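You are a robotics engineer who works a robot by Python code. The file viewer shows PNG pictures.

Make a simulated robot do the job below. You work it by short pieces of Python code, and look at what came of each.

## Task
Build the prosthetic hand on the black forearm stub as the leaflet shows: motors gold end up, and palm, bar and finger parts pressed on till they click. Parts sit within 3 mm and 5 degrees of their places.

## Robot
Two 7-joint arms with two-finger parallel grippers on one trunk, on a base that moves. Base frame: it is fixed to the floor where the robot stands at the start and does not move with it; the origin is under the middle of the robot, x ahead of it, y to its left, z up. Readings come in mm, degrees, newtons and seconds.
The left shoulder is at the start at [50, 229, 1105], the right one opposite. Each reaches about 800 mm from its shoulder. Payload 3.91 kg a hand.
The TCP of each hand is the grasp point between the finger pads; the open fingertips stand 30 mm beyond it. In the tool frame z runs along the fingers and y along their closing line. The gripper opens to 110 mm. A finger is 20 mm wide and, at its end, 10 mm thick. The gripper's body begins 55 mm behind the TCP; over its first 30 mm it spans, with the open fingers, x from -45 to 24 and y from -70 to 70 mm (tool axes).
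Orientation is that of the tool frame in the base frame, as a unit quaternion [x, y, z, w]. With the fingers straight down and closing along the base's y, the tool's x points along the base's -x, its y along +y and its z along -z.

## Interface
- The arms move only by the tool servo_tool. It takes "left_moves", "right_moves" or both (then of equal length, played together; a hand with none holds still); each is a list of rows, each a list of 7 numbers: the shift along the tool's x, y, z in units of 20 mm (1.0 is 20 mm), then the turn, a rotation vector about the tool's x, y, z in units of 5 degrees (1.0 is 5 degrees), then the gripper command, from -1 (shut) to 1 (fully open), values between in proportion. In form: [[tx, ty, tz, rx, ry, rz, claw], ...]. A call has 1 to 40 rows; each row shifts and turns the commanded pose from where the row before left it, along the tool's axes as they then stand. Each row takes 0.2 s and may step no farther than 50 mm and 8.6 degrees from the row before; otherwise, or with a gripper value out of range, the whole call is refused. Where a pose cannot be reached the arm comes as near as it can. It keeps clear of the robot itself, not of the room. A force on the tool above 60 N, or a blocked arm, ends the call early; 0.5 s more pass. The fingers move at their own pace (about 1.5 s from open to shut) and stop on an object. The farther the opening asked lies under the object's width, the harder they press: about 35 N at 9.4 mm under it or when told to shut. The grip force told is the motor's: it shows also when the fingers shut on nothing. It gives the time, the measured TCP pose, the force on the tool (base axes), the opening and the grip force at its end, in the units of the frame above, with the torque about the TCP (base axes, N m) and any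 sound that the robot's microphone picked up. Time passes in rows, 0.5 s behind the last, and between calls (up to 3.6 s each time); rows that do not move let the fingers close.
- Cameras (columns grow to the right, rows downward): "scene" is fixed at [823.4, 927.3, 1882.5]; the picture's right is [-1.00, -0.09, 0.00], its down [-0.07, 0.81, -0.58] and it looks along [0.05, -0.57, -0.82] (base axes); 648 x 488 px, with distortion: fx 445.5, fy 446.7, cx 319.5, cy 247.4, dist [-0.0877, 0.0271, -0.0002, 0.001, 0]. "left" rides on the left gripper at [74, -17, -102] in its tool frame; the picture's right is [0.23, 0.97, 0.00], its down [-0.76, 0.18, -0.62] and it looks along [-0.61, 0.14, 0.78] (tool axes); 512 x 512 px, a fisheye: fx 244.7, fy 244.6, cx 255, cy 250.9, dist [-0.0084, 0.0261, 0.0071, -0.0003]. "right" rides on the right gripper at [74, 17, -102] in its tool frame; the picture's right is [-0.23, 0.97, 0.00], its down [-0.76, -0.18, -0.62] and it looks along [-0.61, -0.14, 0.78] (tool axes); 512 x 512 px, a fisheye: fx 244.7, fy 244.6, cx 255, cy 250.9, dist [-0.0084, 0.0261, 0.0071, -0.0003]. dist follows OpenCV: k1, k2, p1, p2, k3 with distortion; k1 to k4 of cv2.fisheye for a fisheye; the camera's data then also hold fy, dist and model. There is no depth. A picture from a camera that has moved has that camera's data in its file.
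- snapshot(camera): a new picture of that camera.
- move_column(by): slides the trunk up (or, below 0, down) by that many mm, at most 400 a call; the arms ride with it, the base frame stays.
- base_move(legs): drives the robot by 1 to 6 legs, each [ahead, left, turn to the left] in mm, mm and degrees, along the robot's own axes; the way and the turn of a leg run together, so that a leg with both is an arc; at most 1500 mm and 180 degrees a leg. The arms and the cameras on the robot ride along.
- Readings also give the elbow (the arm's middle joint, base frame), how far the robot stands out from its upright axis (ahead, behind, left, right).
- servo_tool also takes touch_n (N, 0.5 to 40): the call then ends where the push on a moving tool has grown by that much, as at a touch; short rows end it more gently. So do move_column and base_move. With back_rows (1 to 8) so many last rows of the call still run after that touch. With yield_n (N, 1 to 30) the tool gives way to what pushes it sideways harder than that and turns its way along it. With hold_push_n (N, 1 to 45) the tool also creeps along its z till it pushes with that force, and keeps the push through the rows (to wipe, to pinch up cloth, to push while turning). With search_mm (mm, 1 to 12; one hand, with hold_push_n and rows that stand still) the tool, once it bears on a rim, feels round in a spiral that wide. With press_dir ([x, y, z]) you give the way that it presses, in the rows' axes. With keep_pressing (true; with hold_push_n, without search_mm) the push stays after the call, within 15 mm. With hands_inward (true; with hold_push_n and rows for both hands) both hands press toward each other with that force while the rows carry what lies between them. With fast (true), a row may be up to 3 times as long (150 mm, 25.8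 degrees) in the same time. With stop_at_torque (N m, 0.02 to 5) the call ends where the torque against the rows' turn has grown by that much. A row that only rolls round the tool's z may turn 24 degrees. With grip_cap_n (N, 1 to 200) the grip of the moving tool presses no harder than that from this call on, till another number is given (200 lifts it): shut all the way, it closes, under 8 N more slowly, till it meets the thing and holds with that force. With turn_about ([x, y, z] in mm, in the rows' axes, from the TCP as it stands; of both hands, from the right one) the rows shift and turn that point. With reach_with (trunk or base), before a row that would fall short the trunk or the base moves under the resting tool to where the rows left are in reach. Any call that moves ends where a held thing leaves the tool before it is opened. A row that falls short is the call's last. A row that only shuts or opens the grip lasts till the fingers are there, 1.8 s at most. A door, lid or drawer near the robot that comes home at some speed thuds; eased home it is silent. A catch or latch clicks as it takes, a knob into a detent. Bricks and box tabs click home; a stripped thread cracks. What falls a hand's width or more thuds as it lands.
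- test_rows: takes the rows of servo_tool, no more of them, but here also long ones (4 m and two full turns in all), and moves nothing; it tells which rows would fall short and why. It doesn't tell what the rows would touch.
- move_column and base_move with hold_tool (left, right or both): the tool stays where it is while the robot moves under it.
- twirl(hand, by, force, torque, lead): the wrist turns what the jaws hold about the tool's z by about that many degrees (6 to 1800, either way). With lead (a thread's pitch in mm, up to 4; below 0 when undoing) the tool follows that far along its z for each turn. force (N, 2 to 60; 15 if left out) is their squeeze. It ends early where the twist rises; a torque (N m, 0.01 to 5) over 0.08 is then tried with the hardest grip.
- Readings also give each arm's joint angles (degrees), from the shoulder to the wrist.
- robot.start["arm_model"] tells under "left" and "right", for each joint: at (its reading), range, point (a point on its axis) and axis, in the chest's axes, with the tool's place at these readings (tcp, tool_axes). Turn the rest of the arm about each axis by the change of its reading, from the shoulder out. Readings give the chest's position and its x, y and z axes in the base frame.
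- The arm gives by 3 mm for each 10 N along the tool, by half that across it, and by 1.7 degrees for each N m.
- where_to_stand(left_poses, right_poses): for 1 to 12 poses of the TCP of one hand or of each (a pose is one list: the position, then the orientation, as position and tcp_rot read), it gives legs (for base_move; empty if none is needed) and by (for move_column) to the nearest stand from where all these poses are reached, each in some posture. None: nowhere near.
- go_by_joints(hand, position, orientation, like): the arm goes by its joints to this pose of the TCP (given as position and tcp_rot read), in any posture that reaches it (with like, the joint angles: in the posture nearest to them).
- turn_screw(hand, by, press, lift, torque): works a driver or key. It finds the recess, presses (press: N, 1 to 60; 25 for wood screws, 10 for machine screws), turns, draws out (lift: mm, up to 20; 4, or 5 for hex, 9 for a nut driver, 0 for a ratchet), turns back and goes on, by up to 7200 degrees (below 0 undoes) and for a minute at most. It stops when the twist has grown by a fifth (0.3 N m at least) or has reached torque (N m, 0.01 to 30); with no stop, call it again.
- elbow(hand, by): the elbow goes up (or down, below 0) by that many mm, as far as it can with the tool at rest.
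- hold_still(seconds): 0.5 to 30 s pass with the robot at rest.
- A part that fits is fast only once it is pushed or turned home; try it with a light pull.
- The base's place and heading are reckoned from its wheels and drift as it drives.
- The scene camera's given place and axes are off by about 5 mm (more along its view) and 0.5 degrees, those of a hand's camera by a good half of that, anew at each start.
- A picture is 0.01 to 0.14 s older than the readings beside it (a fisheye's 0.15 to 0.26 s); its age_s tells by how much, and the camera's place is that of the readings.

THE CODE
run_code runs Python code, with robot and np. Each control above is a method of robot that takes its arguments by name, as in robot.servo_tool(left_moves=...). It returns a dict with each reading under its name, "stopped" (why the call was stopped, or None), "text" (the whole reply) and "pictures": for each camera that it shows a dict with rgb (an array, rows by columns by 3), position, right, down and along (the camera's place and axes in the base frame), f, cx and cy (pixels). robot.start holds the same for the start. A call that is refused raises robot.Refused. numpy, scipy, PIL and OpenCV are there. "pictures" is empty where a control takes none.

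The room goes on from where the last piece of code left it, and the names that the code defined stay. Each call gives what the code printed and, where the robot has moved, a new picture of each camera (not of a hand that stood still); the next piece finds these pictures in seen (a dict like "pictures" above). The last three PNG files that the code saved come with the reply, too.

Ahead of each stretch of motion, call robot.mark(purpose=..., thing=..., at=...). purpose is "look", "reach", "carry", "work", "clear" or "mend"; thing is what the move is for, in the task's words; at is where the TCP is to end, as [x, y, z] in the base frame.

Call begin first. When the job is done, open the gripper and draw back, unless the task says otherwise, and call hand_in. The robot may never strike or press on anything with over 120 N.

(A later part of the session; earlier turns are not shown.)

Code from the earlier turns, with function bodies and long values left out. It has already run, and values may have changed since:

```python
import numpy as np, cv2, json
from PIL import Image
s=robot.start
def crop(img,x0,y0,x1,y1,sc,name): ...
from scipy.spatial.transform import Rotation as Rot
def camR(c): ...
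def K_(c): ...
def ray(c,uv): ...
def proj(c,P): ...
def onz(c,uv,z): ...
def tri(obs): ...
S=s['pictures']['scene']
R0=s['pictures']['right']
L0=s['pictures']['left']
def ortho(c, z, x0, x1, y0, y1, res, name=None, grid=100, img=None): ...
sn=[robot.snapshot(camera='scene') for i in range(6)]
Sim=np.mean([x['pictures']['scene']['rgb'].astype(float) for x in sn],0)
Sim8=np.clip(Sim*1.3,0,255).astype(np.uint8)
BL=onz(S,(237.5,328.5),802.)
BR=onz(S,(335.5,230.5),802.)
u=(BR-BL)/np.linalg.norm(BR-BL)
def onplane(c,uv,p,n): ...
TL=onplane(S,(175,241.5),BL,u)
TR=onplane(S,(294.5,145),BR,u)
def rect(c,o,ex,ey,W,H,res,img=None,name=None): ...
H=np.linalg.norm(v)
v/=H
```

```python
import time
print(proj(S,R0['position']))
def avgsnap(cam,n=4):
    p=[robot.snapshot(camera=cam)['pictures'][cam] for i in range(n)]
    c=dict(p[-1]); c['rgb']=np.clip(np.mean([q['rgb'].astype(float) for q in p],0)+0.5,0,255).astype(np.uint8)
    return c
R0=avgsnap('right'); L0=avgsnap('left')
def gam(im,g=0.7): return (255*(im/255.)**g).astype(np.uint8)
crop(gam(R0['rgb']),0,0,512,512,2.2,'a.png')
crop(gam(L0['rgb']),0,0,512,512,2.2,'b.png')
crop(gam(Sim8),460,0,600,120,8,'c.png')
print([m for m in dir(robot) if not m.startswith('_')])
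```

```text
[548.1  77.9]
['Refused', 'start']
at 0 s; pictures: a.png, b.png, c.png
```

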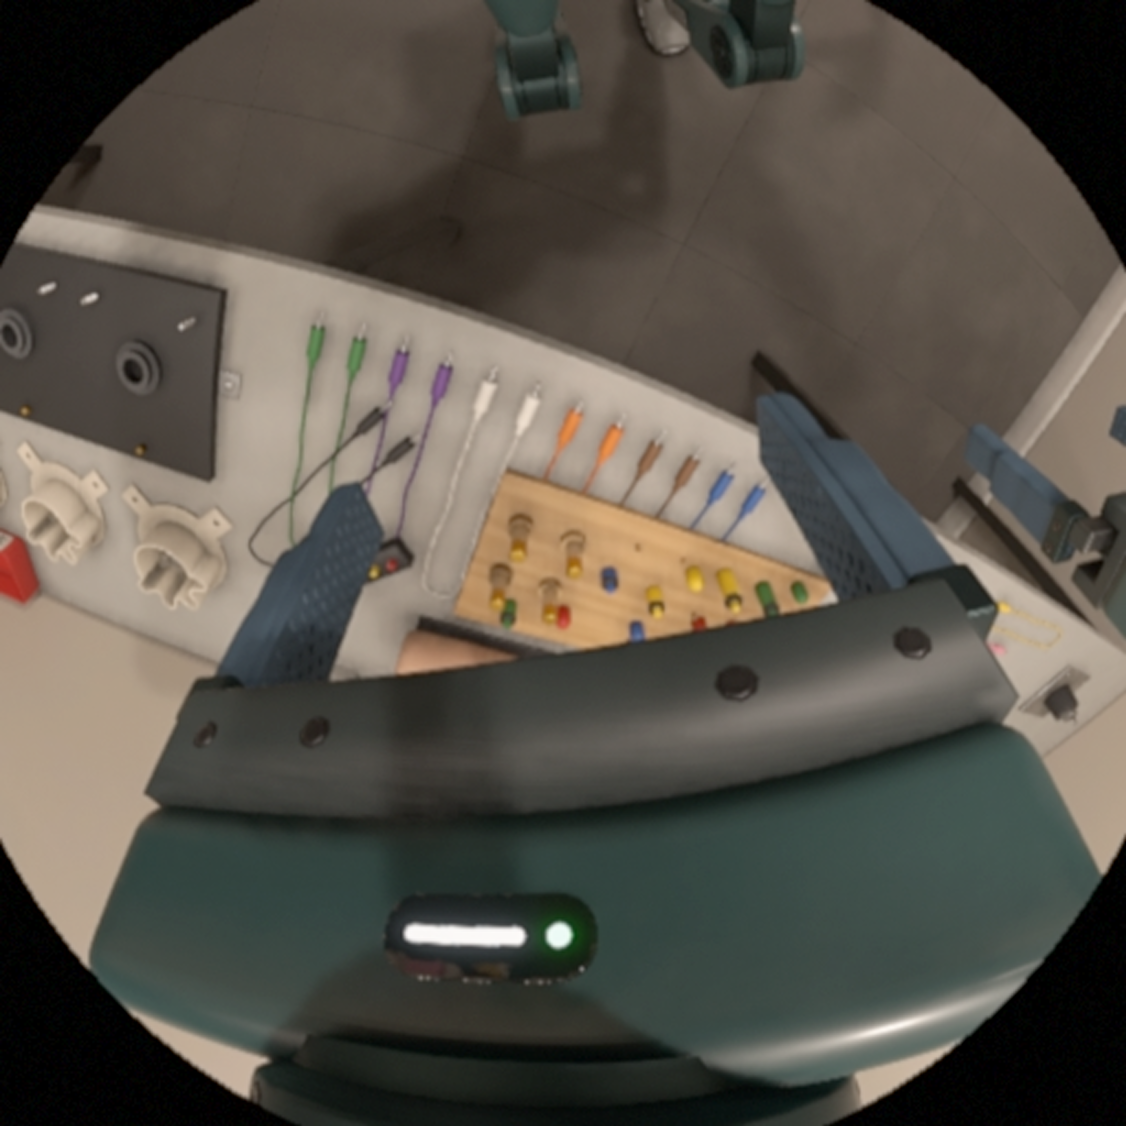

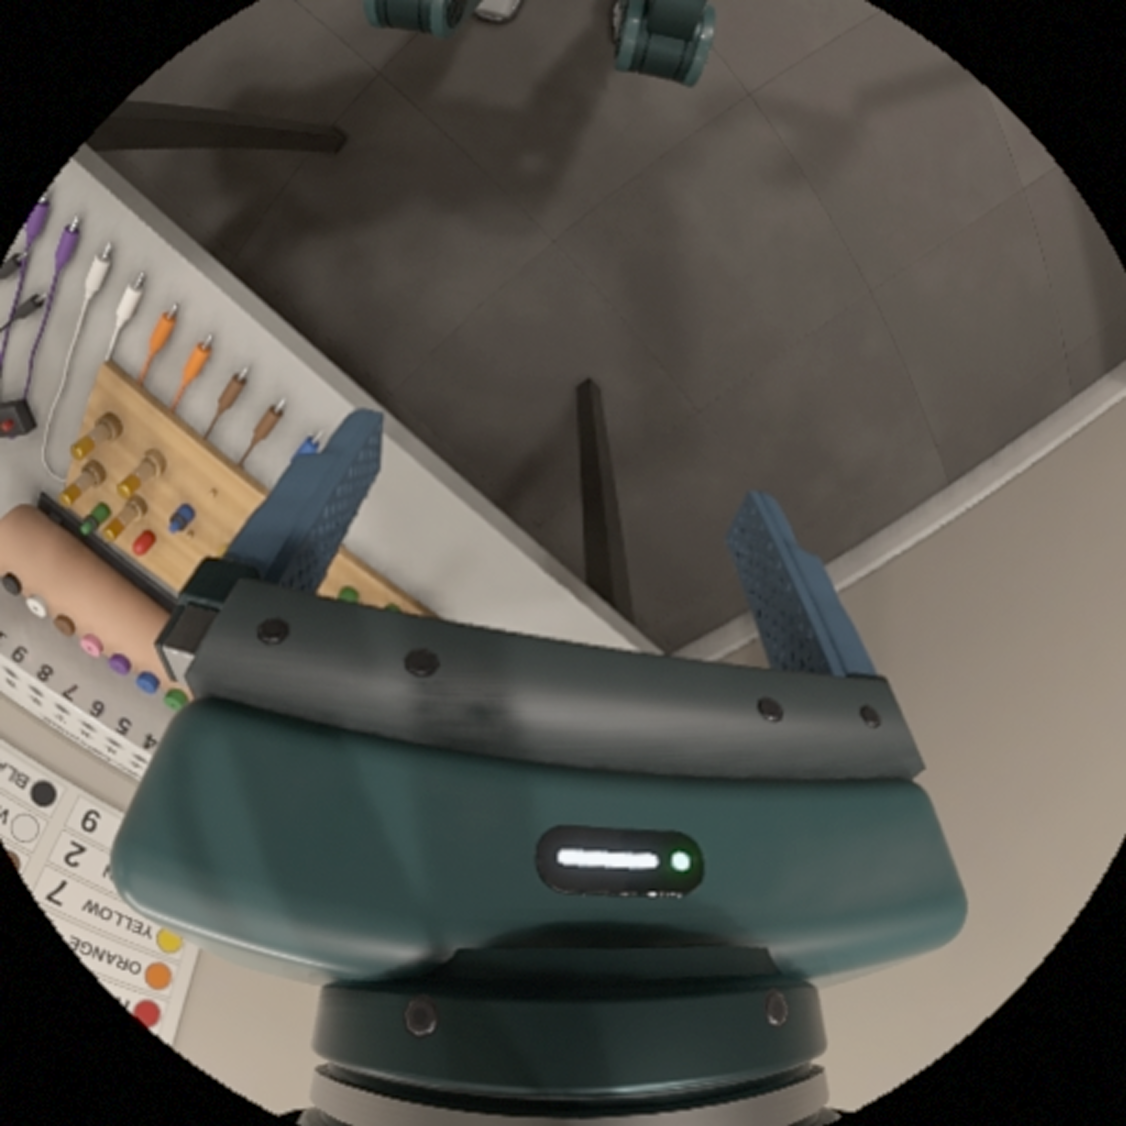

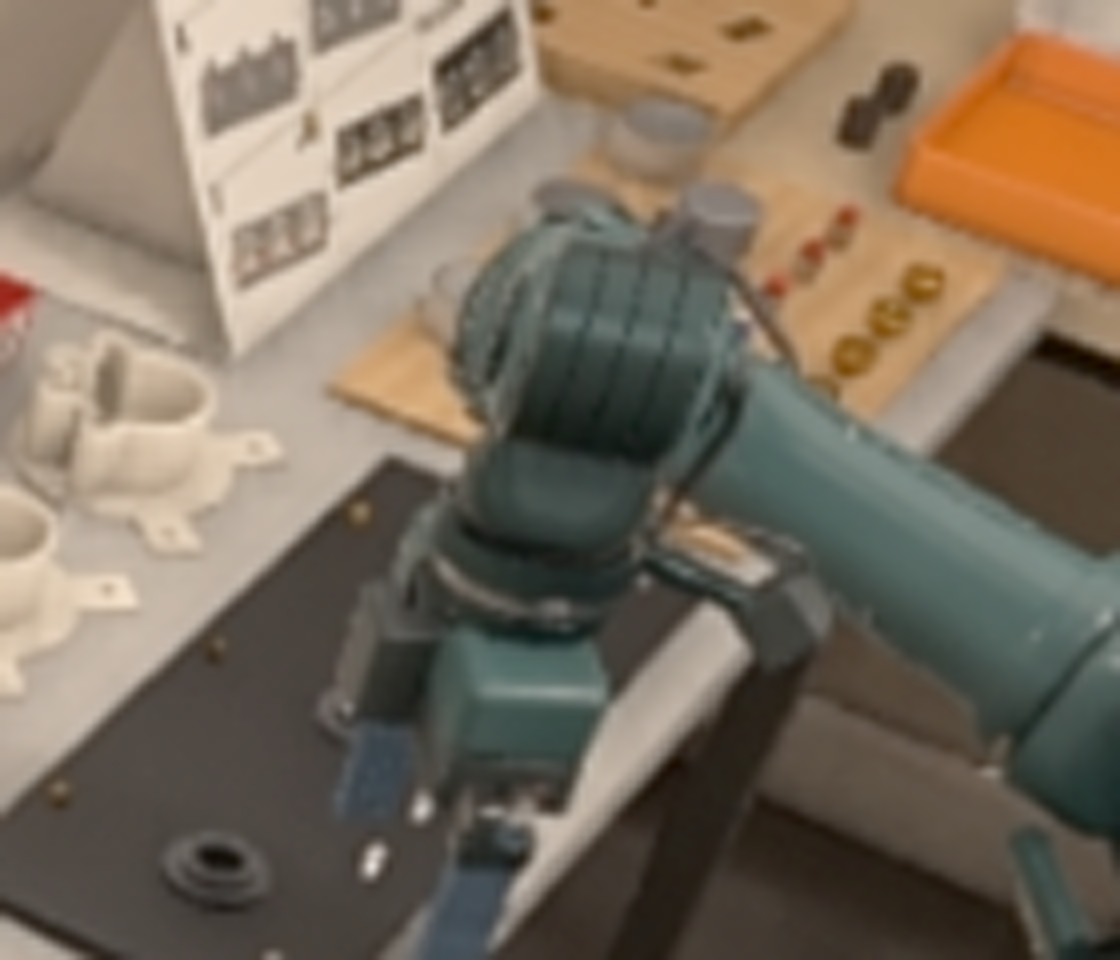

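```python
e1=onz(S,(186,487),800.); e2=onz(S,(492,152),800.)
d=e1-e2; HB=np.degrees(np.arctan2(d[1],d[0]))-90; print('heading',HB)
HB=-34.3
RB=Rot.from_euler('z',HB,degrees=True).as_matrix()  # bench->base
def toB(p): return np.asarray(p,float)@RB
def frB(p): return np.asarray(p,float)@RB.T
print('edge',toB(e1),toB(e2))
print('legs',toB(onz(S,(347,371),0.)),toB(onz(S,(440,259),0.)),toB(onz(S,(572,171),0.)), toB(onz(L0,(267,174),0.)),toB(onz(L0,(155,63),0.)))
print('Lknee',tri([(S,(524,327)),(L0,(302,17)),(R0,(345,22))]))
print('Rknee',tri([(S,(516,254)),(L0,(189,3)),(R0,(245,34))]))
print('feet',onz(S,(510,360),10.),onz(S,(501,306),10.))
print('stub',tri([(S,(187.7,384)),(R0,(485.5,323.5))]))
for nm,uv,z in [('ring',(359,249),810),('plate1',(157.5,393.5),806),('plate2',(196,357),806),('plate3',(230,389),806),('plate4',(190.7,429),806),('bar',(418.5,127),815),
 ('bd1',(335.7,195),810),('bd2',(380.3,221),810),('bd3',(439.5,158.5),810),('bd4',(398,136.5),810),('wallcorner',(1,383),800)]:
    print(nm,toB(onz(S,uv,float(z))))
print(toB(BL),toB(BR),toB(TL),toB(TR))
AM=s['arm_model']
def fk(hand,q,allj=False):
    m=AM[hand]; R=np.eye(3); t=np.zeros(3); pts=[];axs=[]
    for i in range(7):
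        p=R@np.array(m['point'][i])+t; a=R@np.array(m['axis'][i]); a/=np.linalg.norm(a)
        pts.append(p); axs.append(a)
        Ri=Rot.from_rotvec(a*np.radians(q[i]-m['at'][i])).as_matrix()
        R=Ri@R; t=Ri@(t-p)+p
    P=R@np.array(m['tcp'])+t; Rt=R@np.array(m['tool_axes']).T
    return (P,Rt,np.array(pts),np.array(axs)) if allj else (P,Rt)
P,Rt,pts,axs=fk('left',AM['left']['at'],True)
print(np.linalg.norm(pts[3]-pts[1]),np.linalg.norm(pts[5]-pts[3]))
q=list(AM['left']['at'])
for e in (2,10,20,30,45,60):
    q[3]=e; P,Rt,pts,axs=fk('left',q,True); print(e,np.linalg.norm(pts[5]-pts[1]))
```

```text
heading -35.63021793829827
edge [ 459.7 1327.   800. ] [427.3 -68.8 800. ]
legs [488.8 637.    0. ] [ 475.2 -128.2    0. ] [  170.5 -1200.6     0. ] [506.1 628.8   0. ] [ 487.8 -115.     0. ]
Lknee (array([137.3, 164.3, 379.4]), [array([-3.5, -1.2]), array([ 3.9, -1.5]), array([-1.3, -1.3])])
Rknee (array([ 148.3, -137.4,  418.9]), [array([-6.9, -0.9]), array([  2.3, -11.3]), array([2.1, 1.1])])
feet [ 43.  148.7  10. ] [  46.7 -120.9   10. ]
stub (array([1163.5,  622.7,  852. ]), [array([-0.4, -0.5]), array([ 0.2, -0.3])])
ring [542.2 577.2 810. ]
plate1 [ 668.1 1231.9  806. ]
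plate2 [ 665.2 1106.8  806. ]
plate3 [ 539.5 1108.7  806. ]
plate4 [ 542.6 1235.3  806. ]
bar [693.5   3.8 815. ]
bd1 [725.4 454.5 810. ]
bd2 [553.6 451.1 810. ]
bd3 [552.1  93.3 810. ]
bd4 [725.4  90.8 810. ]
wallcorner [1001.7 1481.8  800. ]
[641.3 981.6 802. ] [641.2 562.4 802. ] [ 788.6  981.6 1064.4] [ 792.   562.4 1058.4]
310.68527483612735 300.69442961252213
2 610.6730368328207
10 611.2355123999786
20 607.7531479232546
30 599.6466824846659
45 578.9613897825088
60 548.3732175400344
at 0 s; pictures: none, as the robot has not moved
```

```python
HB=-35.5
RB=Rot.from_euler('z',HB,degrees=True).as_matrix()
LAST=dict(s)
def upd(r,show=True):
    global LAST
    for k,v in r.items():
        if k not in('pictures',): LAST[k]=v
    if show:
        t=r['text'].split('\n')
        print('stopped:',r['stopped'])
        print('\n'.join(x for x in t if not any(x.startswith(k) for k in('time','left_','right_','trunk travel','robot x','stands out','chest '))))
    return r
def pose(h):
    return toB(LAST[h+'_position']), RB.T@Rot.from_quat(LAST[h+'_tcp_rot']).as_matrix()
def Ryaw(psi,tilt=0.):
    return Rot.from_euler('z',psi,degrees=True).as_matrix()@np.diag([-1.,1,-1])@Rot.from_euler('y',tilt,degrees=True).as_matrix()
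def yawof(R): return np.degrees(np.arctan2(-R[0,1],R[1,1]))
def baseB():
    x,y,h=LAST['robot x, y, heading']; p=toB([x,y,0]); return np.array([p[0],p[1],h-HB])
def st(h='left'):
    p,R=pose(h)
    print(h,'B',p,'yaw %.1f'%yawof(R),'z-axis',np.round(R[:,2]*57.3,1),'F',toB(LAST[h+'_contact_force']),'T',np.round(toB(LAST[h+'_ft_torque'])*1000),'w',LAST[h+'_width'],'g',LAST[h+'_gripper_force'])
    print('   q',LAST[h+'_joint angles'],'elbow',toB(LAST[h+'_elbow']),'base',baseB(),'chest z',LAST['chest position'][2],'t',LAST['time'])
def leg_to(a,l,h=0.):
    b=baseB(); th=np.radians(h-b[2]); c,s_=np.cos(np.radians(b[2])),np.sin(np.radians(b[2]))
    D=np.array([[c,s_],[-s_,c]])@np.array([a-b[0],l-b[1]])
    k=1 if abs(th)<1e-6 else (th/2)/np.sin(th/2)
    c,s_=np.cos(-th/2),np.sin(-th/2); v=k*np.array([[c,-s_],[s_,c]])@D
    return [float(v[0]),float(v[1]),float(np.degrees(th))]
def mark(p,t,at): robot.mark(purpose=p,thing=t,at=[float(x) for x in frB(at)])
ringB=toB(onz(S,(359,249),810.)); stubB=toB([1163.5,622.7,852]); print(ringB,stubB,leg_to(170,660))
mark('reach','wrist ring',[ringB[0],ringB[1],833])
r=upd(robot.move_column(by=100))
r=upd(robot.base_move(legs=[leg_to(170,660)]))
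print(r['text']); st('left'); st('right')
```

```text
[530.  588.4 810. ] [ 585.6 1182.6  852. ] [368.7386627235427, 590.7713707243702, -35.7]
stopped: None

stopped: None

time: 7.5
left_position: [961.3, 253.0, 1120.3]
left_tcp_rot: [0.301, 0.954, -0.001, 0.0]
left_contact_force: [-0.1, 0.1, 0.0]
left_ft_torque: [0.0, 0.02, 0.0]
left_width: 110.1
left_gripper_force: 0.1
left_joint angles: [102.5, 29.8, -87.0, 96.9, -78.1, 97.7, -111.8]
left_elbow: [1008.1, 543.6, 1264.0]
right_position: [751.7, 74.3, 1200.3]
right_tcp_rot: [0.301, 0.954, 0.0, -0.001]
right_contact_force: [-0.9, -0.1, 0.4]
right_ft_torque: [-0.02, 0.02, -0.01]
right_width: 109.9
right_gripper_force: 0.0
right_joint angles: [100.7, 41.5, -66.8, 109.4, -70.8, 115.2, -106.1]
right_elbow: [530.9, -76.5, 1257.3]
trunk travel left (down, up): [-424.0, 79.0]
robot x, y, heading: [537.5, 428.7, -35.0]
stands out: [495.0, 295.0, 425.0, 489.0]
chest position: [534.4, 431.1, 1203.3]
chest axes: [[0.8186, -0.5744, 0.0002], [0.5744, 0.8186, 0.0001], [-0.0002, 0.0, 1.0]]
left B [ 635.7  764.2 1120.3] yaw 0.5 z-axis [  0.   -0.1 -57.3] F [-0.1  0.   0. ] T [-12.  16.   0.] w 110.1 g 0.1
   q [102.5, 29.8, -87.0, 96.9, -78.1, 97.7, -111.8] elbow [ 505. 1028. 1264.] base [188.6 661.1   0.5] chest z 1203.3 t 7.5
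right B [ 568.8  497.  1200.3] yaw 0.5 z-axis [ -0.1  -0.  -57.3] F [-0.7 -0.6  0.4] T [-28.   5. -10.] w 109.9 g 0.0
   q [100.7, 41.5, -66.8, 109.4, -70.8, 115.2, -106.1] elbow [ 476.6  246.  1257.3] base [188.6 661.1   0.5] chest z 1203.3 t 7.5
at 8 s; pictures: scene, right, left
```

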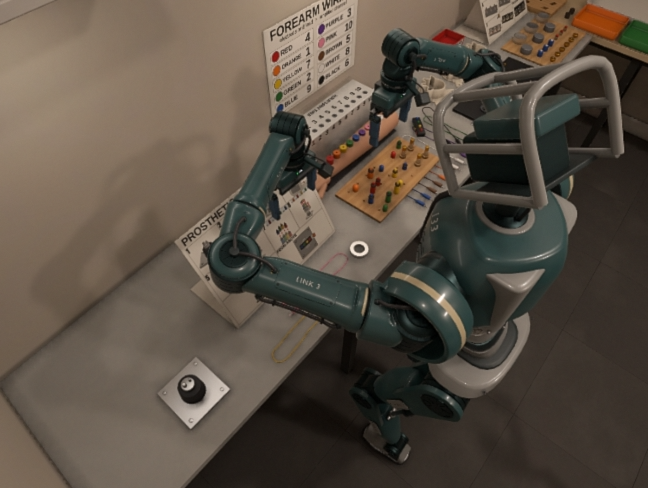

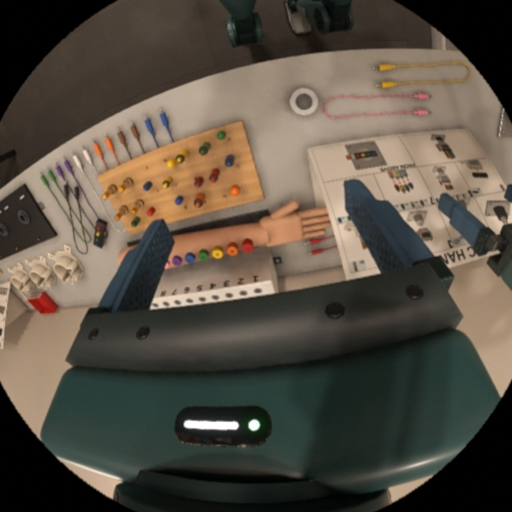

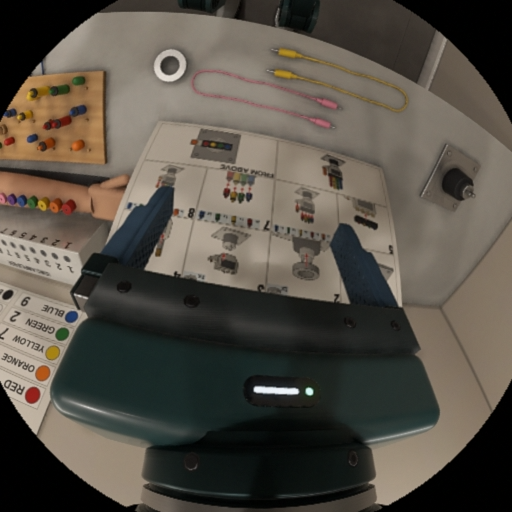

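```python
def camB(c):
    c=dict(c)
    for k in('position','right','down','along'): c[k]=toB(c[k])
    return c
VIEWS=[]
def view(cam,n=4,tag=None):
    c=camB(avgsnap(cam,n)); c['cam']=cam; c['tag']=tag
    if cam!='scene': c['tcp'],c['Rt']=pose(cam); c['base']=baseB(); c['w']=LAST[cam+'_width']
    VIEWS.append(c); return c
R1=view('right',tag='stand1'); L1=view('left',tag='stand1'); S1=view('scene',tag='stand1')
SB=camB(S); SB['rgb']=Sim8; R0B=camB(R0); L0B=camB(L0)
def rot180(im): return np.ascontiguousarray(im[::-1,::-1])
crop(rot180(gam(R1['rgb'])),0,150,512,512,2.8,'a.png')
crop(gam(S1['rgb']),420,0,648,140,6,'b.png')
BLb,BRb,TLb=toB(BL),toB(BR),toB(TL)
ub=(BRb-BLb)/np.linalg.norm(BRb-BLb); vb=(BLb-TLb)/np.linalg.norm(BLb-TLb)
rect(L1,TLb-ub*10,ub,vb,440,320,0.3,img=gam(L1['rgb']),name='c.png');
```

```text
at 8 s; pictures: a.png, b.png, c.png
```

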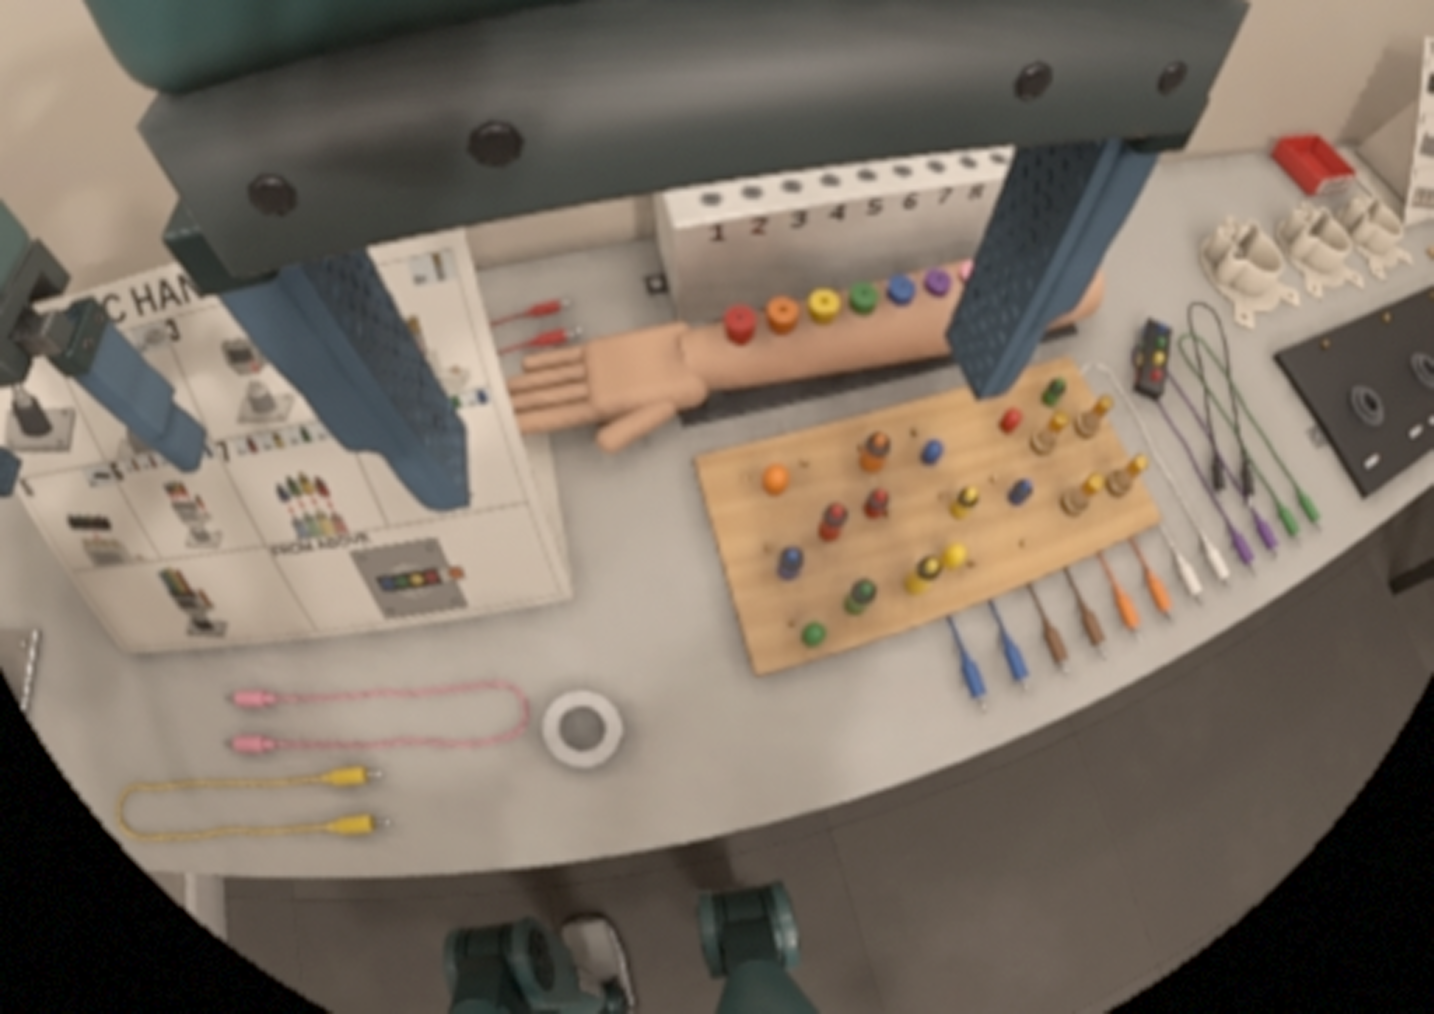

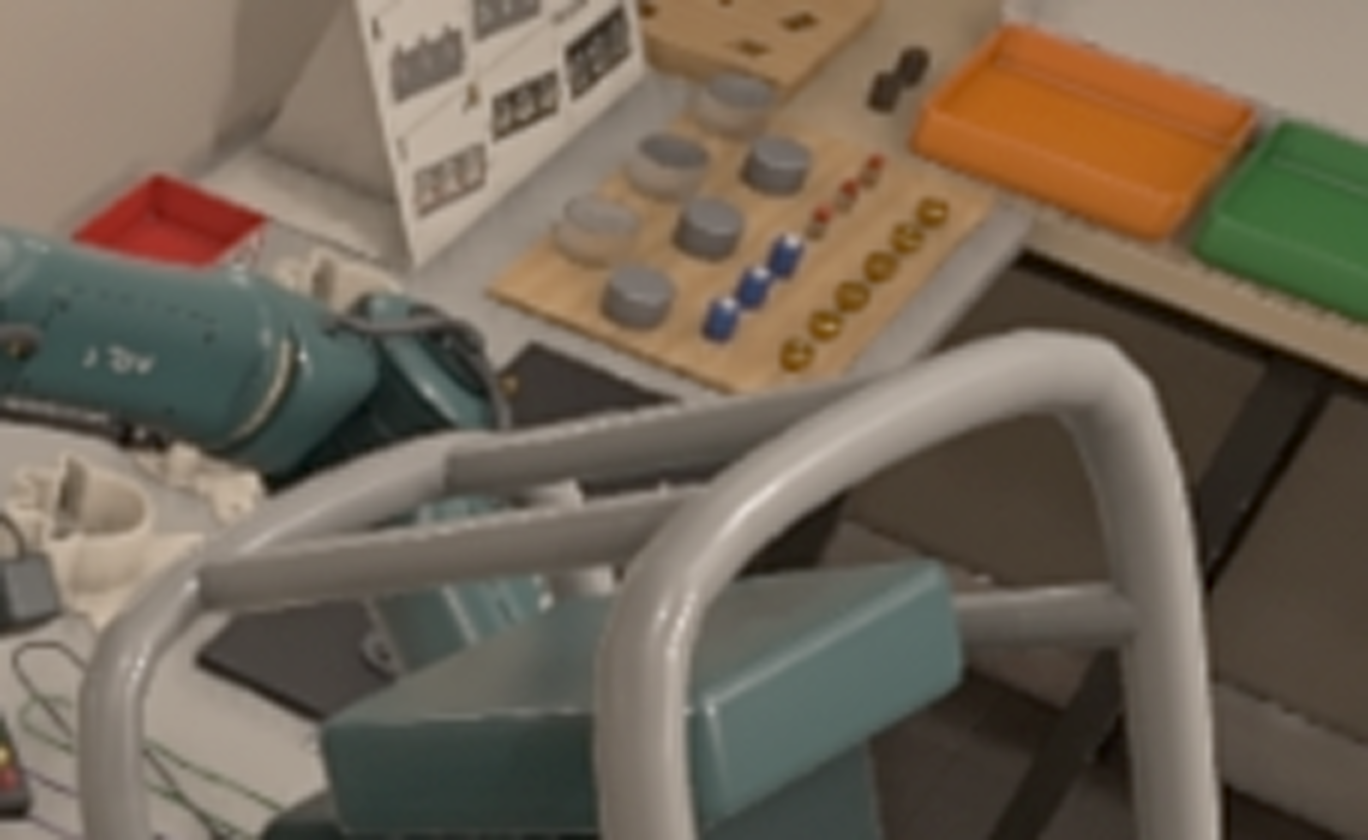

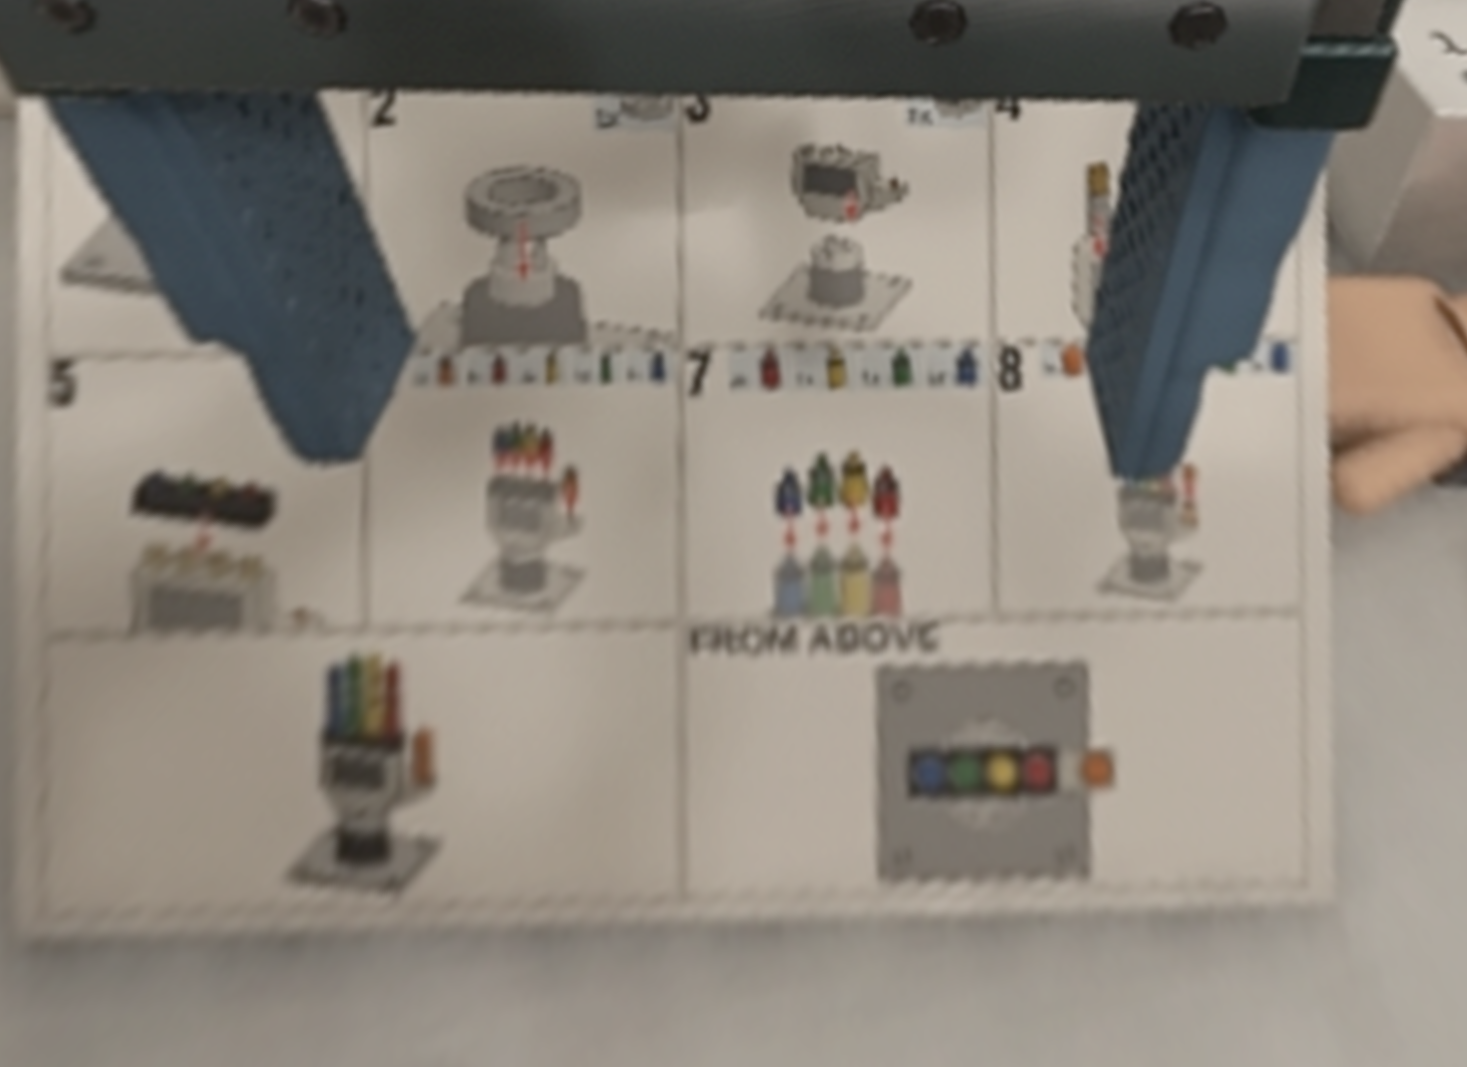

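```python
from scipy.spatial.transform import Slerp
def claw(w): return float(np.clip(w/55.-1,-1,1))
CL={'left':1.0,'right':1.0}
def dense(p0,R0_,wps,rad=40.):
    # wps: list of (pos,R); returns dense arrays of positions, rotations, cost (in rows at full speed)
    P=[np.array(p0,float)]+[np.array(w[0],float) for w in wps]
    Rs=[R0_]
    for w in wps: Rs.append(Rs[-1] if w[1] is None else w[1])
    sl=Slerp(np.arange(len(P)),Rot.from_matrix(np.array(Rs)))
    pts=[P[0]]; par=[0.]
    L=[np.linalg.norm(P[i+1]-P[i]) for i in range(len(P)-1)]
    def line(p,t):
        p1,t1=pts[-1],par[-1]
        for f in np.linspace(0,1,41)[1:]: pts.append(p1+(p-p1)*f); par.append(t1+(t-t1)*f)
    for i in range(1,len(P)-1):
        r_=min(rad,L[i-1]*(0.5 if i>1 else 0.7),L[i]*(0.5 if i<len(P)-2 else 0.7))
        if r_<1e-3: line(P[i],i); continue
        fa=r_/L[i-1]; fb=r_/L[i]
        A=P[i]+(P[i-1]-P[i])*fa; B_=P[i]+(P[i+1]-P[i])*fb
        line(A,i-fa)
        for f in np.linspace(0,1,21)[1:]:
            pts.append((1-f)**2*A+2*f*(1-f)*P[i]+f*f*B_); par.append((1-f)**2*(i-fa)+2*f*(1-f)*i+f*f*(i+fb))
    line(P[-1],len(P)-1)
    return np.array(pts),np.clip(np.array(par),0,len(P)-1),sl
def plan(h,wps,v=42.,w=7.5,n=None,rad=40.,start=None):
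    p0,R0_=pose(h) if start is None else start
    pts,par,sl=dense(p0,R0_,wps,rad); Rr=sl(par)
    c=np.r_[0,np.cumsum(np.maximum(np.linalg.norm(np.diff(pts,axis=0),axis=1)/v,np.degrees((Rr[:-1].inv()*Rr[1:]).magnitude())/w)+1e-9)]
    def prof(n):
        k=np.arange(n); sp=np.minimum(1,np.minimum((k+1)/2.5,(n-k)/2.5)); return sp
    if n is None:
        n=1
        while c[-1]/prof(n).sum()*prof(n).max()>1.0 or (n<3 and c[-1]>0.4*n): n+=1
    sp=prof(n); cs=np.r_[0,np.cumsum(sp)]/sp.sum()*c[-1]
    Pk=np.stack([np.interp(cs,c,pts[:,j]) for j in range(3)],1); Rk=sl(np.interp(cs,c,par))
    return Pk,Rk
def torows(Pk,Rk,cl):
    n=len(Pk)-1; cl=np.broadcast_to(cl,(n,)); rows=[]
    for k in range(n):
        t=Rk[k].inv().apply(Pk[k+1]-Pk[k])/20.; r_=np.degrees((Rk[k].inv()*Rk[k+1]).as_rotvec())/5.
        rows.append([float(x) for x in (*t,*r_,cl[k])])
    return rows
def mk(h,wps,wd=None,**kw):
    Pk,Rk=plan(h,wps,**kw)
    return torows(Pk,Rk,CL[h] if wd is None else claw(wd))
def run(left=None,right=None,**kw):
    a={}
    if left is not None: a['left_moves']=left
    if right is not None: a['right_moves']=right
    r=robot.servo_tool(**a,**kw)
    if left is not None: CL['left']=left[-1][6]
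    if right is not None: CL['right']=right[-1][6]
    return upd(r)
def go(h,wps,wd=None,v=42.,w=7.5,rad=40.,n=None,**kw):
    rows=mk(h,wps,wd,v=v,w=w,rad=rad,n=n); r=run(**{h:rows},**kw); st(h); return r
print('ring',tri([(R1,(303.8,101.8)),(L1,(170.5,65))]), onz(L1,(170.5,65),810.), onz(R1,(303.8,101.8),810.))
print('stub',onz(L1,(469,189),860.))
lw=[([545,575,950],Ryaw(90))]
rw=[([790,455,1110],Ryaw(80,-20))]
print(Ryaw(80,-20))
a=mk('left',lw); b=mk('right',rw); n=max(len(a),len(b)); print(len(a),len(b))
a=mk('left',lw,n=n); b=mk('right',rw,n=n)
print(robot.test_rows(left_moves=a,right_moves=b)['text'])
```

```text
ring (array([547.7, 601.7, 791.4]), [array([-0.1,  1.7]), array([ 0.8, -1.9])]) [551.7 607.1 810. ] [542.4 599.3 810. ]
stub [ 585.2 1197.4  860. ]
[[-0.2 -1.   0.1]
 [-0.9  0.2  0.3]
 [-0.3  0.  -0.9]]
14 13
right hand would fall short: row 8, 9, 10, 11, 12, 13, 14 (row 8: joint 7 at its end (1 is at the shoulder); short by 9.0 mm and 3.0 degrees; another posture of the arm reaches the last pose; with reach_with the robot looks for a place from which the rows are in reach)
at 8 s; pictures: scene
```

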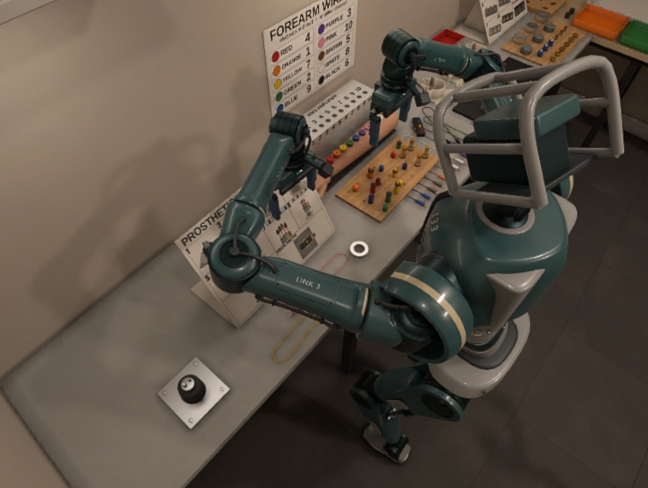

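```python
CAMT={}
for h,c in(('left',L1),('right',R1)):
    CAMT[h]=(c['Rt'].T@(c['position']-c['tcp']), c['Rt'].T@camR(c))
    print(h,CAMT[h][0]); print(np.round(CAMT[h][1]*1000))
def fakecam(h,p,R):
    c=dict(L1 if h=='left' else R1); t,Rc=CAMT[h]; c['position']=p+R@t; M=R@Rc
    c['right'],c['down'],c['along']=M[:,0],M[:,1],M[:,2]; return c
MASK={}
m=np.zeros((512,512),np.uint8); cv2.circle(m,(255,251),275,1,-1)
cv2.fillPoly(m,[np.array([(160,220),(174,240),(150,310),(380,272),(345,205),(348,178),(385,200),(450,265),(512,420),(512,512),(0,512),(40,430),(68,355),(100,305),(130,250)])],0); MASK['right']=m
def vis(h,p,R,pts):
    c=fakecam(h,np.array(p,float),R); uv=proj(c,pts); ok=(uv>2).all(1)&(uv<509).all(1)
    ui=np.clip(uv,0,511).astype(int); ok&=MASK[h][ui[:,1],ui[:,0]]>0
    A=np.array([645,590,800.]); nrm=np.array([262,0,-148.]); C=c['position']
    t=((A-C)@nrm)/((pts-C)@nrm); X=C+(pts-C)*t[:,None]
    hit=(t>0)&(t<1)&(X[:,1]>585)&(X[:,1]<1010)&(X[:,2]<1062)&(X[:,2]>790)
    return ok&~hit
g=np.array([[a,l,830] for a in range(840,980,30) for l in range(600,1000,40)],float)
res=[]
for a in(700,740,780,820):
  for l in (400,450,500):
    for z in (1130,1170):
      for psi in(0,25,50):
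        for rx in(0,15,30):
          for ty in (0,-15):
            R=Rot.from_euler('x',rx,degrees=True).as_matrix()@Ryaw(psi,ty)
            wr=np.array([a,l,z])-190*R[:,2]
            if np.linalg.norm(wr-[238,432,1203])>585: continue
            res.append((vis('right',[a,l,z],R,g).mean(),a,l,z,psi,rx,ty))
res.sort(reverse=True)
for x in res[:25]: print(x)
```

```text
left [  71.8  -17.6 -100. ]
[[ 226. -762. -607.]
 [ 974.  176.  141.]
 [  -1. -623.  782.]]
right [  74.2   17.7 -104.1]
[[-228. -761. -608.]
 [ 974. -178. -142.]
 [  -1. -624.  781.]]
(np.float64(1.0), 820, 400, 1170, 50, 30, -15)
(np.float64(1.0), 820, 400, 1130, 50, 30, -15)
(np.float64(0.98), 820, 450, 1130, 50, 30, -15)
(np.float64(0.96), 780, 400, 1130, 50, 30, 0)
(np.float64(0.96), 780, 400, 1130, 50, 30, -15)
(np.float64(0.94), 820, 450, 1170, 50, 30, -15)
(np.float64(0.94), 820, 450, 1170, 50, 15, -15)
(np.float64(0.94), 820, 450, 1130, 50, 15, -15)
(np.float64(0.94), 820, 400, 1170, 50, 15, -15)
(np.float64(0.94), 820, 400, 1130, 25, 30, -15)
(np.float64(0.92), 820, 500, 1130, 50, 30, -15)
(np.float64(0.92), 780, 400, 1170, 50, 30, -15)
(np.float64(0.92), 780, 400, 1130, 50, 15, -15)
(np.float64(0.9), 820, 500, 1170, 50, 15, -15)
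(np.float64(0.9), 820, 400, 1170, 25, 30, -15)
(np.float64(0.9), 780, 400, 1170, 50, 30, 0)
(np.float64(0.88), 820, 400, 1130, 50, 15, -15)
(np.float64(0.88), 820, 400, 1130, 25, 15, -15)
(np.float64(0.88), 780, 450, 1130, 50, 30, 0)
(np.float64(0.88), 780, 450, 1130, 50, 30, -15)
(np.float64(0.88), 780, 400, 1170, 50, 15, -15)
(np.float64(0.88), 780, 400, 1130, 50, 15, 0)
(np.float64(0.88), 740, 400, 1130, 50, 30, 0)
(np.float64(0.88), 740, 400, 1130, 50, 30, -15)
(np.float64(0.86), 820, 500, 1170, 50, 30, -15)
at 8 s; pictures: none, as the robot has not moved
```

```python
for i in range(3):
    for h in('left','right'):
        x=robot.snapshot(camera=h); c=x['pictures'][h]; print(h,toB(c['position']),np.round(c['along'],4).tolist(),c['age_s'],x['taken'])
print(x['text'])
print(L1['position'],R1['position'])
for h in('left','right'):
    c=s['pictures'][h]; R=Rot.from_quat(s[h+'_tcp_rot']).as_matrix(); print(R.T@(c['position']-s[h+'_position']))
print(seen.keys())
```

```text
left [ 564.   746.2 1220.3] [0.5776, -0.2339, -0.7821] 0.22 
right [ 494.7  514.1 1304.5] [0.4152, -0.4645, -0.7823] 0.19 
left [ 564.   746.2 1220.3] [0.5776, -0.2339, -0.7821] 0.22 
right [ 494.7  514.1 1304.5] [0.4152, -0.4645, -0.7823] 0.19 
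left [ 564.   746.2 1220.3] [0.5776, -0.2339, -0.7821] 0.22 
right [ 494.7  514.1 1304.5] [0.4152, -0.4645, -0.7823] 0.19 
taken
[ 564.   746.2 1220.3] [ 494.7  514.1 1304.5]
[  73.6  -18.  -101.7]
[  73.8   17.5 -101.4]
dict_keys(['scene', 'right', 'left'])
at 8 s; pictures: none, as the robot has not moved
```

```python
for h in('left','right'):
    c=s['pictures'][h]; R=Rot.from_quat(s[h+'_tcp_rot']).as_matrix(); CAMT[h]=(R.T@(c['position']-s[h+'_position']),R.T@camR(c))
def tcp_from_cam(h,c):
    R=camR(c)@CAMT[h][1].T; return c['position']-R@CAMT[h][0],R
def Rx(a): return Rot.from_euler('x',a,degrees=True).as_matrix()
lw=[([547,595,930],Ryaw(90))]
rw=[([780,400,1130],Rx(30)@Ryaw(45,0))]
a=mk('left',lw,80); b=mk('right',rw); n=max(len(a),len(b))
a=mk('left',lw,80,n=n); b=mk('right',rw,n=n)
t=robot.test_rows(left_moves=a,right_moves=b)['text']; print(t)
if 'short' not in t:
    mark('look','palm',rw[0][0])
    run(a,b); st('left'); st('right')
```

```text
right hand would fall short: row 10, 11, 12, 13, 14 (row 10: joint 7 at its end (1 is at the shoulder); short by 9.0 mm and 2.0 degrees; another posture of the arm reaches the last pose; with reach_with the robot looks for a place from which the rows are in reach)
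at 8 s; pictures: scene
```

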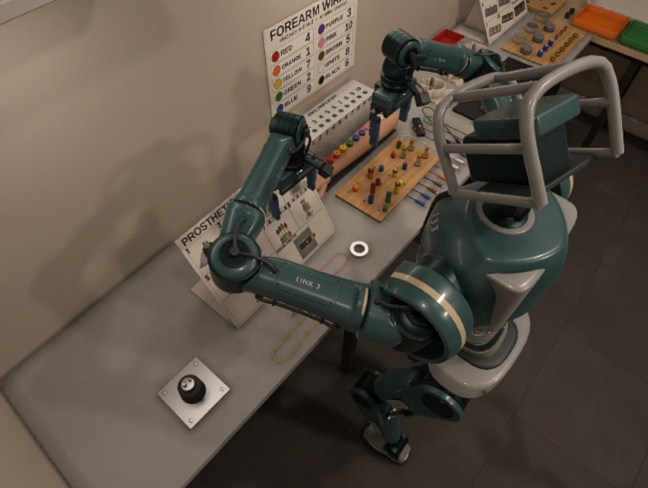

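```python
res=[]
for a in(700,740,780,820):
  for l in (380,420,460,500):
    for z in (1110,1150,1190):
      for psi in(10,0,-20,-45,-70,-90,-120,-150):
        for rx in(0,15,30,45):
          for ry in (0,-15,-30):
            R=Rx(rx)@Rot.from_euler('y',ry,degrees=True).as_matrix()@Ryaw(psi)
            wr=np.array([a,l,z])-190*R[:,2]
            if np.linalg.norm(wr-[238,432,1203])>580: continue
            res.append((round(vis('right',[a,l,z],R,g).mean(),2),a,l,z,psi,rx,ry))
res.sort(key=lambda x:-(x[0]-0.0005*abs(x[4])-0.001*x[5]))
k=0
for x in res[:40]:
    _,a,l,z,psi,rx,ry=x
    R=Rx(rx)@Rot.from_euler('y',ry,degrees=True).as_matrix()@Ryaw(psi)
    t=robot.test_rows(right_moves=mk('right',[([a,l,z],R)]))['text']
    print(x,t[:110])
    if 'short' not in t: k+=1
    if k>6: break
```

```text
(np.float64(1.0), 820, 460, 1190, -45, 30, -15) every row is in reach
(np.float64(1.0), 820, 500, 1150, -45, 30, -15) every row is in reach
(np.float64(1.0), 820, 500, 1190, -45, 30, -15) every row is in reach
(np.float64(1.0), 780, 420, 1190, -70, 30, 0) every row is in reach
(np.float64(1.0), 780, 420, 1190, -70, 30, -15) every row is in reach
(np.float64(1.0), 780, 460, 1150, -70, 30, 0) every row is in reach
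(np.float64(1.0), 780, 460, 1190, -70, 30, 0) every row is in reach
at 8 s; pictures: scene
```

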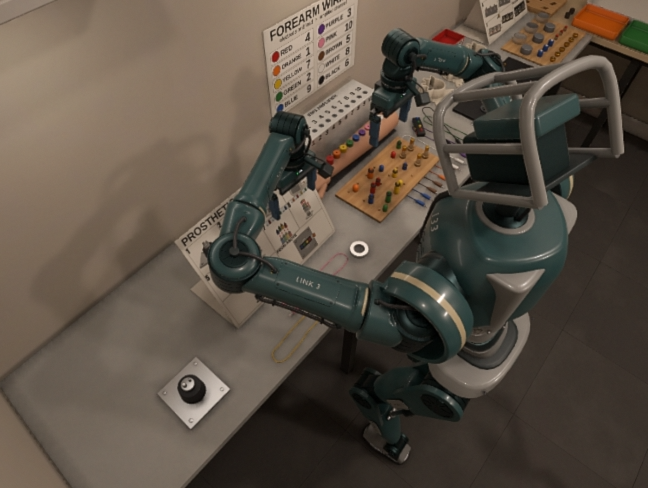

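```python
rw=[([780,460,1170],Rx(30)@Ryaw(-70))]
a=mk('left',lw,80); b=mk('right',rw); n=max(len(a),len(b))
a=mk('left',lw,80,n=n); b=mk('right',rw,n=n)
t=robot.test_rows(left_moves=a,right_moves=b)['text']; print(t)
if 'short' not in t:
    mark('look','palm',rw[0][0])
    run(a,b); st('left'); st('right')
```

```text
every row is in reach
stopped: None
left joints allow a turn about the tool's z of: [170.0, -170.0]
right joints allow a turn about the tool's z of: [270.0, -90.0]
left B [546.9 595.  928.5] yaw 90.3 z-axis [ -0.2   0.2 -57.3] F [0.7 0.  0.1] T [24. 17. 30.] w 79.9 g 0.1
   q [86.3, 2.7, -101.3, 95.5, -94.7, 79.1, 3.5] elbow [ 543.3  889.6 1176.4] base [188.8 661.3   0.5] chest z 1202.4 t 10.8
right B [ 779.8  462.3 1170.8] yaw -72.3 z-axis [ -0.2  28.8 -49.5] F [-0.2  0.5  0.2] T [-28.   5. -10.] w 109.9 g 0.0
   q [100.0, 33.3, -81.6, 53.3, -63.4, 94.2, -84.4] elbow [ 505.3  282.3 1252.1] base [188.8 661.3   0.5] chest z 1202.4 t 10.8
at 11 s; pictures: scene, right, left
```

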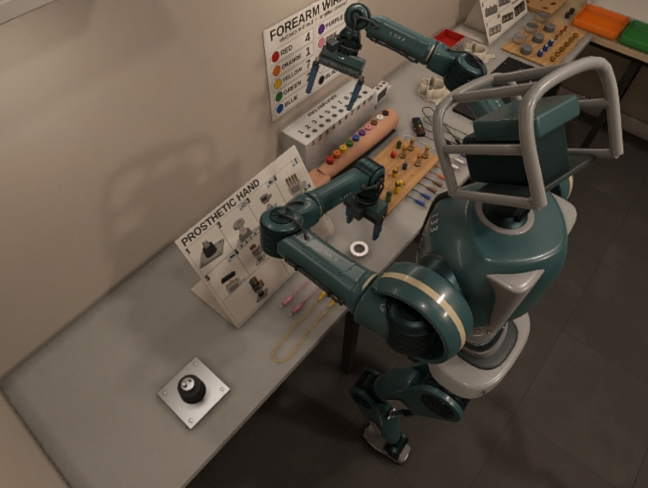

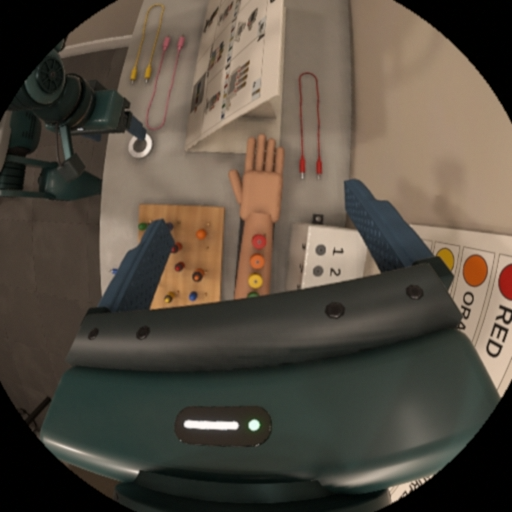

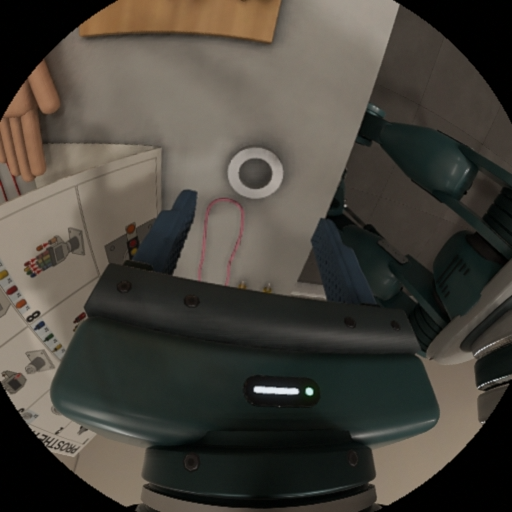

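```python
_view=view
def view(cam,n=4,tag=None):
    c=_view(cam,n,tag)
    if cam!='scene': c['tcp'],c['Rt']=tcp_from_cam(cam,c)
    return c
R2=view('right',tag='behind'); L2=view('left',tag='ring')
print(L2['tcp'],pose('left')[0],R2['tcp'],pose('right')[0])
def zoom(c,u,v,r=40,sc=10,g=0.7,pts=None,grid=True):
    # crop centred on (u,v) with pixel ticks; pixel centres at integer coordinates
    u0,v0=int(round(u))-r,int(round(v))-r
    M=np.array([[sc,0,-u0*sc],[0,sc,-v0*sc]],float)
    o=cv2.warpAffine(gam(c['rgb'],g),M,(2*r*sc,2*r*sc),flags=cv2.INTER_CUBIC)
    if grid:
        stp=10 if r>15 else 5
        for x in range(-(-u0//stp)*stp,u0+2*r,stp):
            cv2.line(o,((x-u0)*sc,0),((x-u0)*sc,8),(255,255,0),1); cv2.putText(o,str(x),((x-u0)*sc-12,20),0,0.4,(255,255,0),1)
        for y in range(-(-v0//stp)*stp,v0+2*r,stp):
            cv2.line(o,(0,(y-v0)*sc),(8,(y-v0)*sc),(255,255,0),1); cv2.putText(o,str(y),(10,(y-v0)*sc+4),0,0.4,(255,255,0),1)
    if pts is not None:
        for p in np.array(pts).reshape(-1,2):
            cv2.circle(o,(int(round((p[0]-u0)*sc*16)),int(round((p[1]-v0)*sc*16))),16,(0,255,255),-1,cv2.LINE_AA,4)
    return o
def save(ims,name,cols=None):
    if isinstance(ims,np.ndarray): ims=[ims]
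    cols=cols or len(ims); H=max(i.shape[0] for i in ims); W=max(i.shape[1] for i in ims)
    rows=-(-len(ims)//cols); o=np.zeros((H*rows,W*cols,3),np.uint8)
    for k,i in enumerate(ims): o[k//cols*H:k//cols*H+i.shape[0],k%cols*W:k%cols*W+i.shape[1]]=i
    Image.fromarray(o).save(name)
save([zoom(L2,255,173,36,8),zoom(L1,170,65,24,12),zoom(R1,304,102,24,12),zoom(R2,140,145,24,12)],'a.png',2)
save([zoom(L2,272,41,24,10),zoom(L1,104,71,24,10),zoom(R1,242,122,24,10),zoom(R2,140,205,24,10),zoom(L2,82,35,24,10),zoom(L1,105,163,24,10)],'b.png',3)
```

```text
[546.5 595.3 928.2] [546.9 595.  928.5] [ 779.1  460.5 1172.2] [ 779.8  462.3 1170.8]
at 11 s; pictures: a.png, b.png
```

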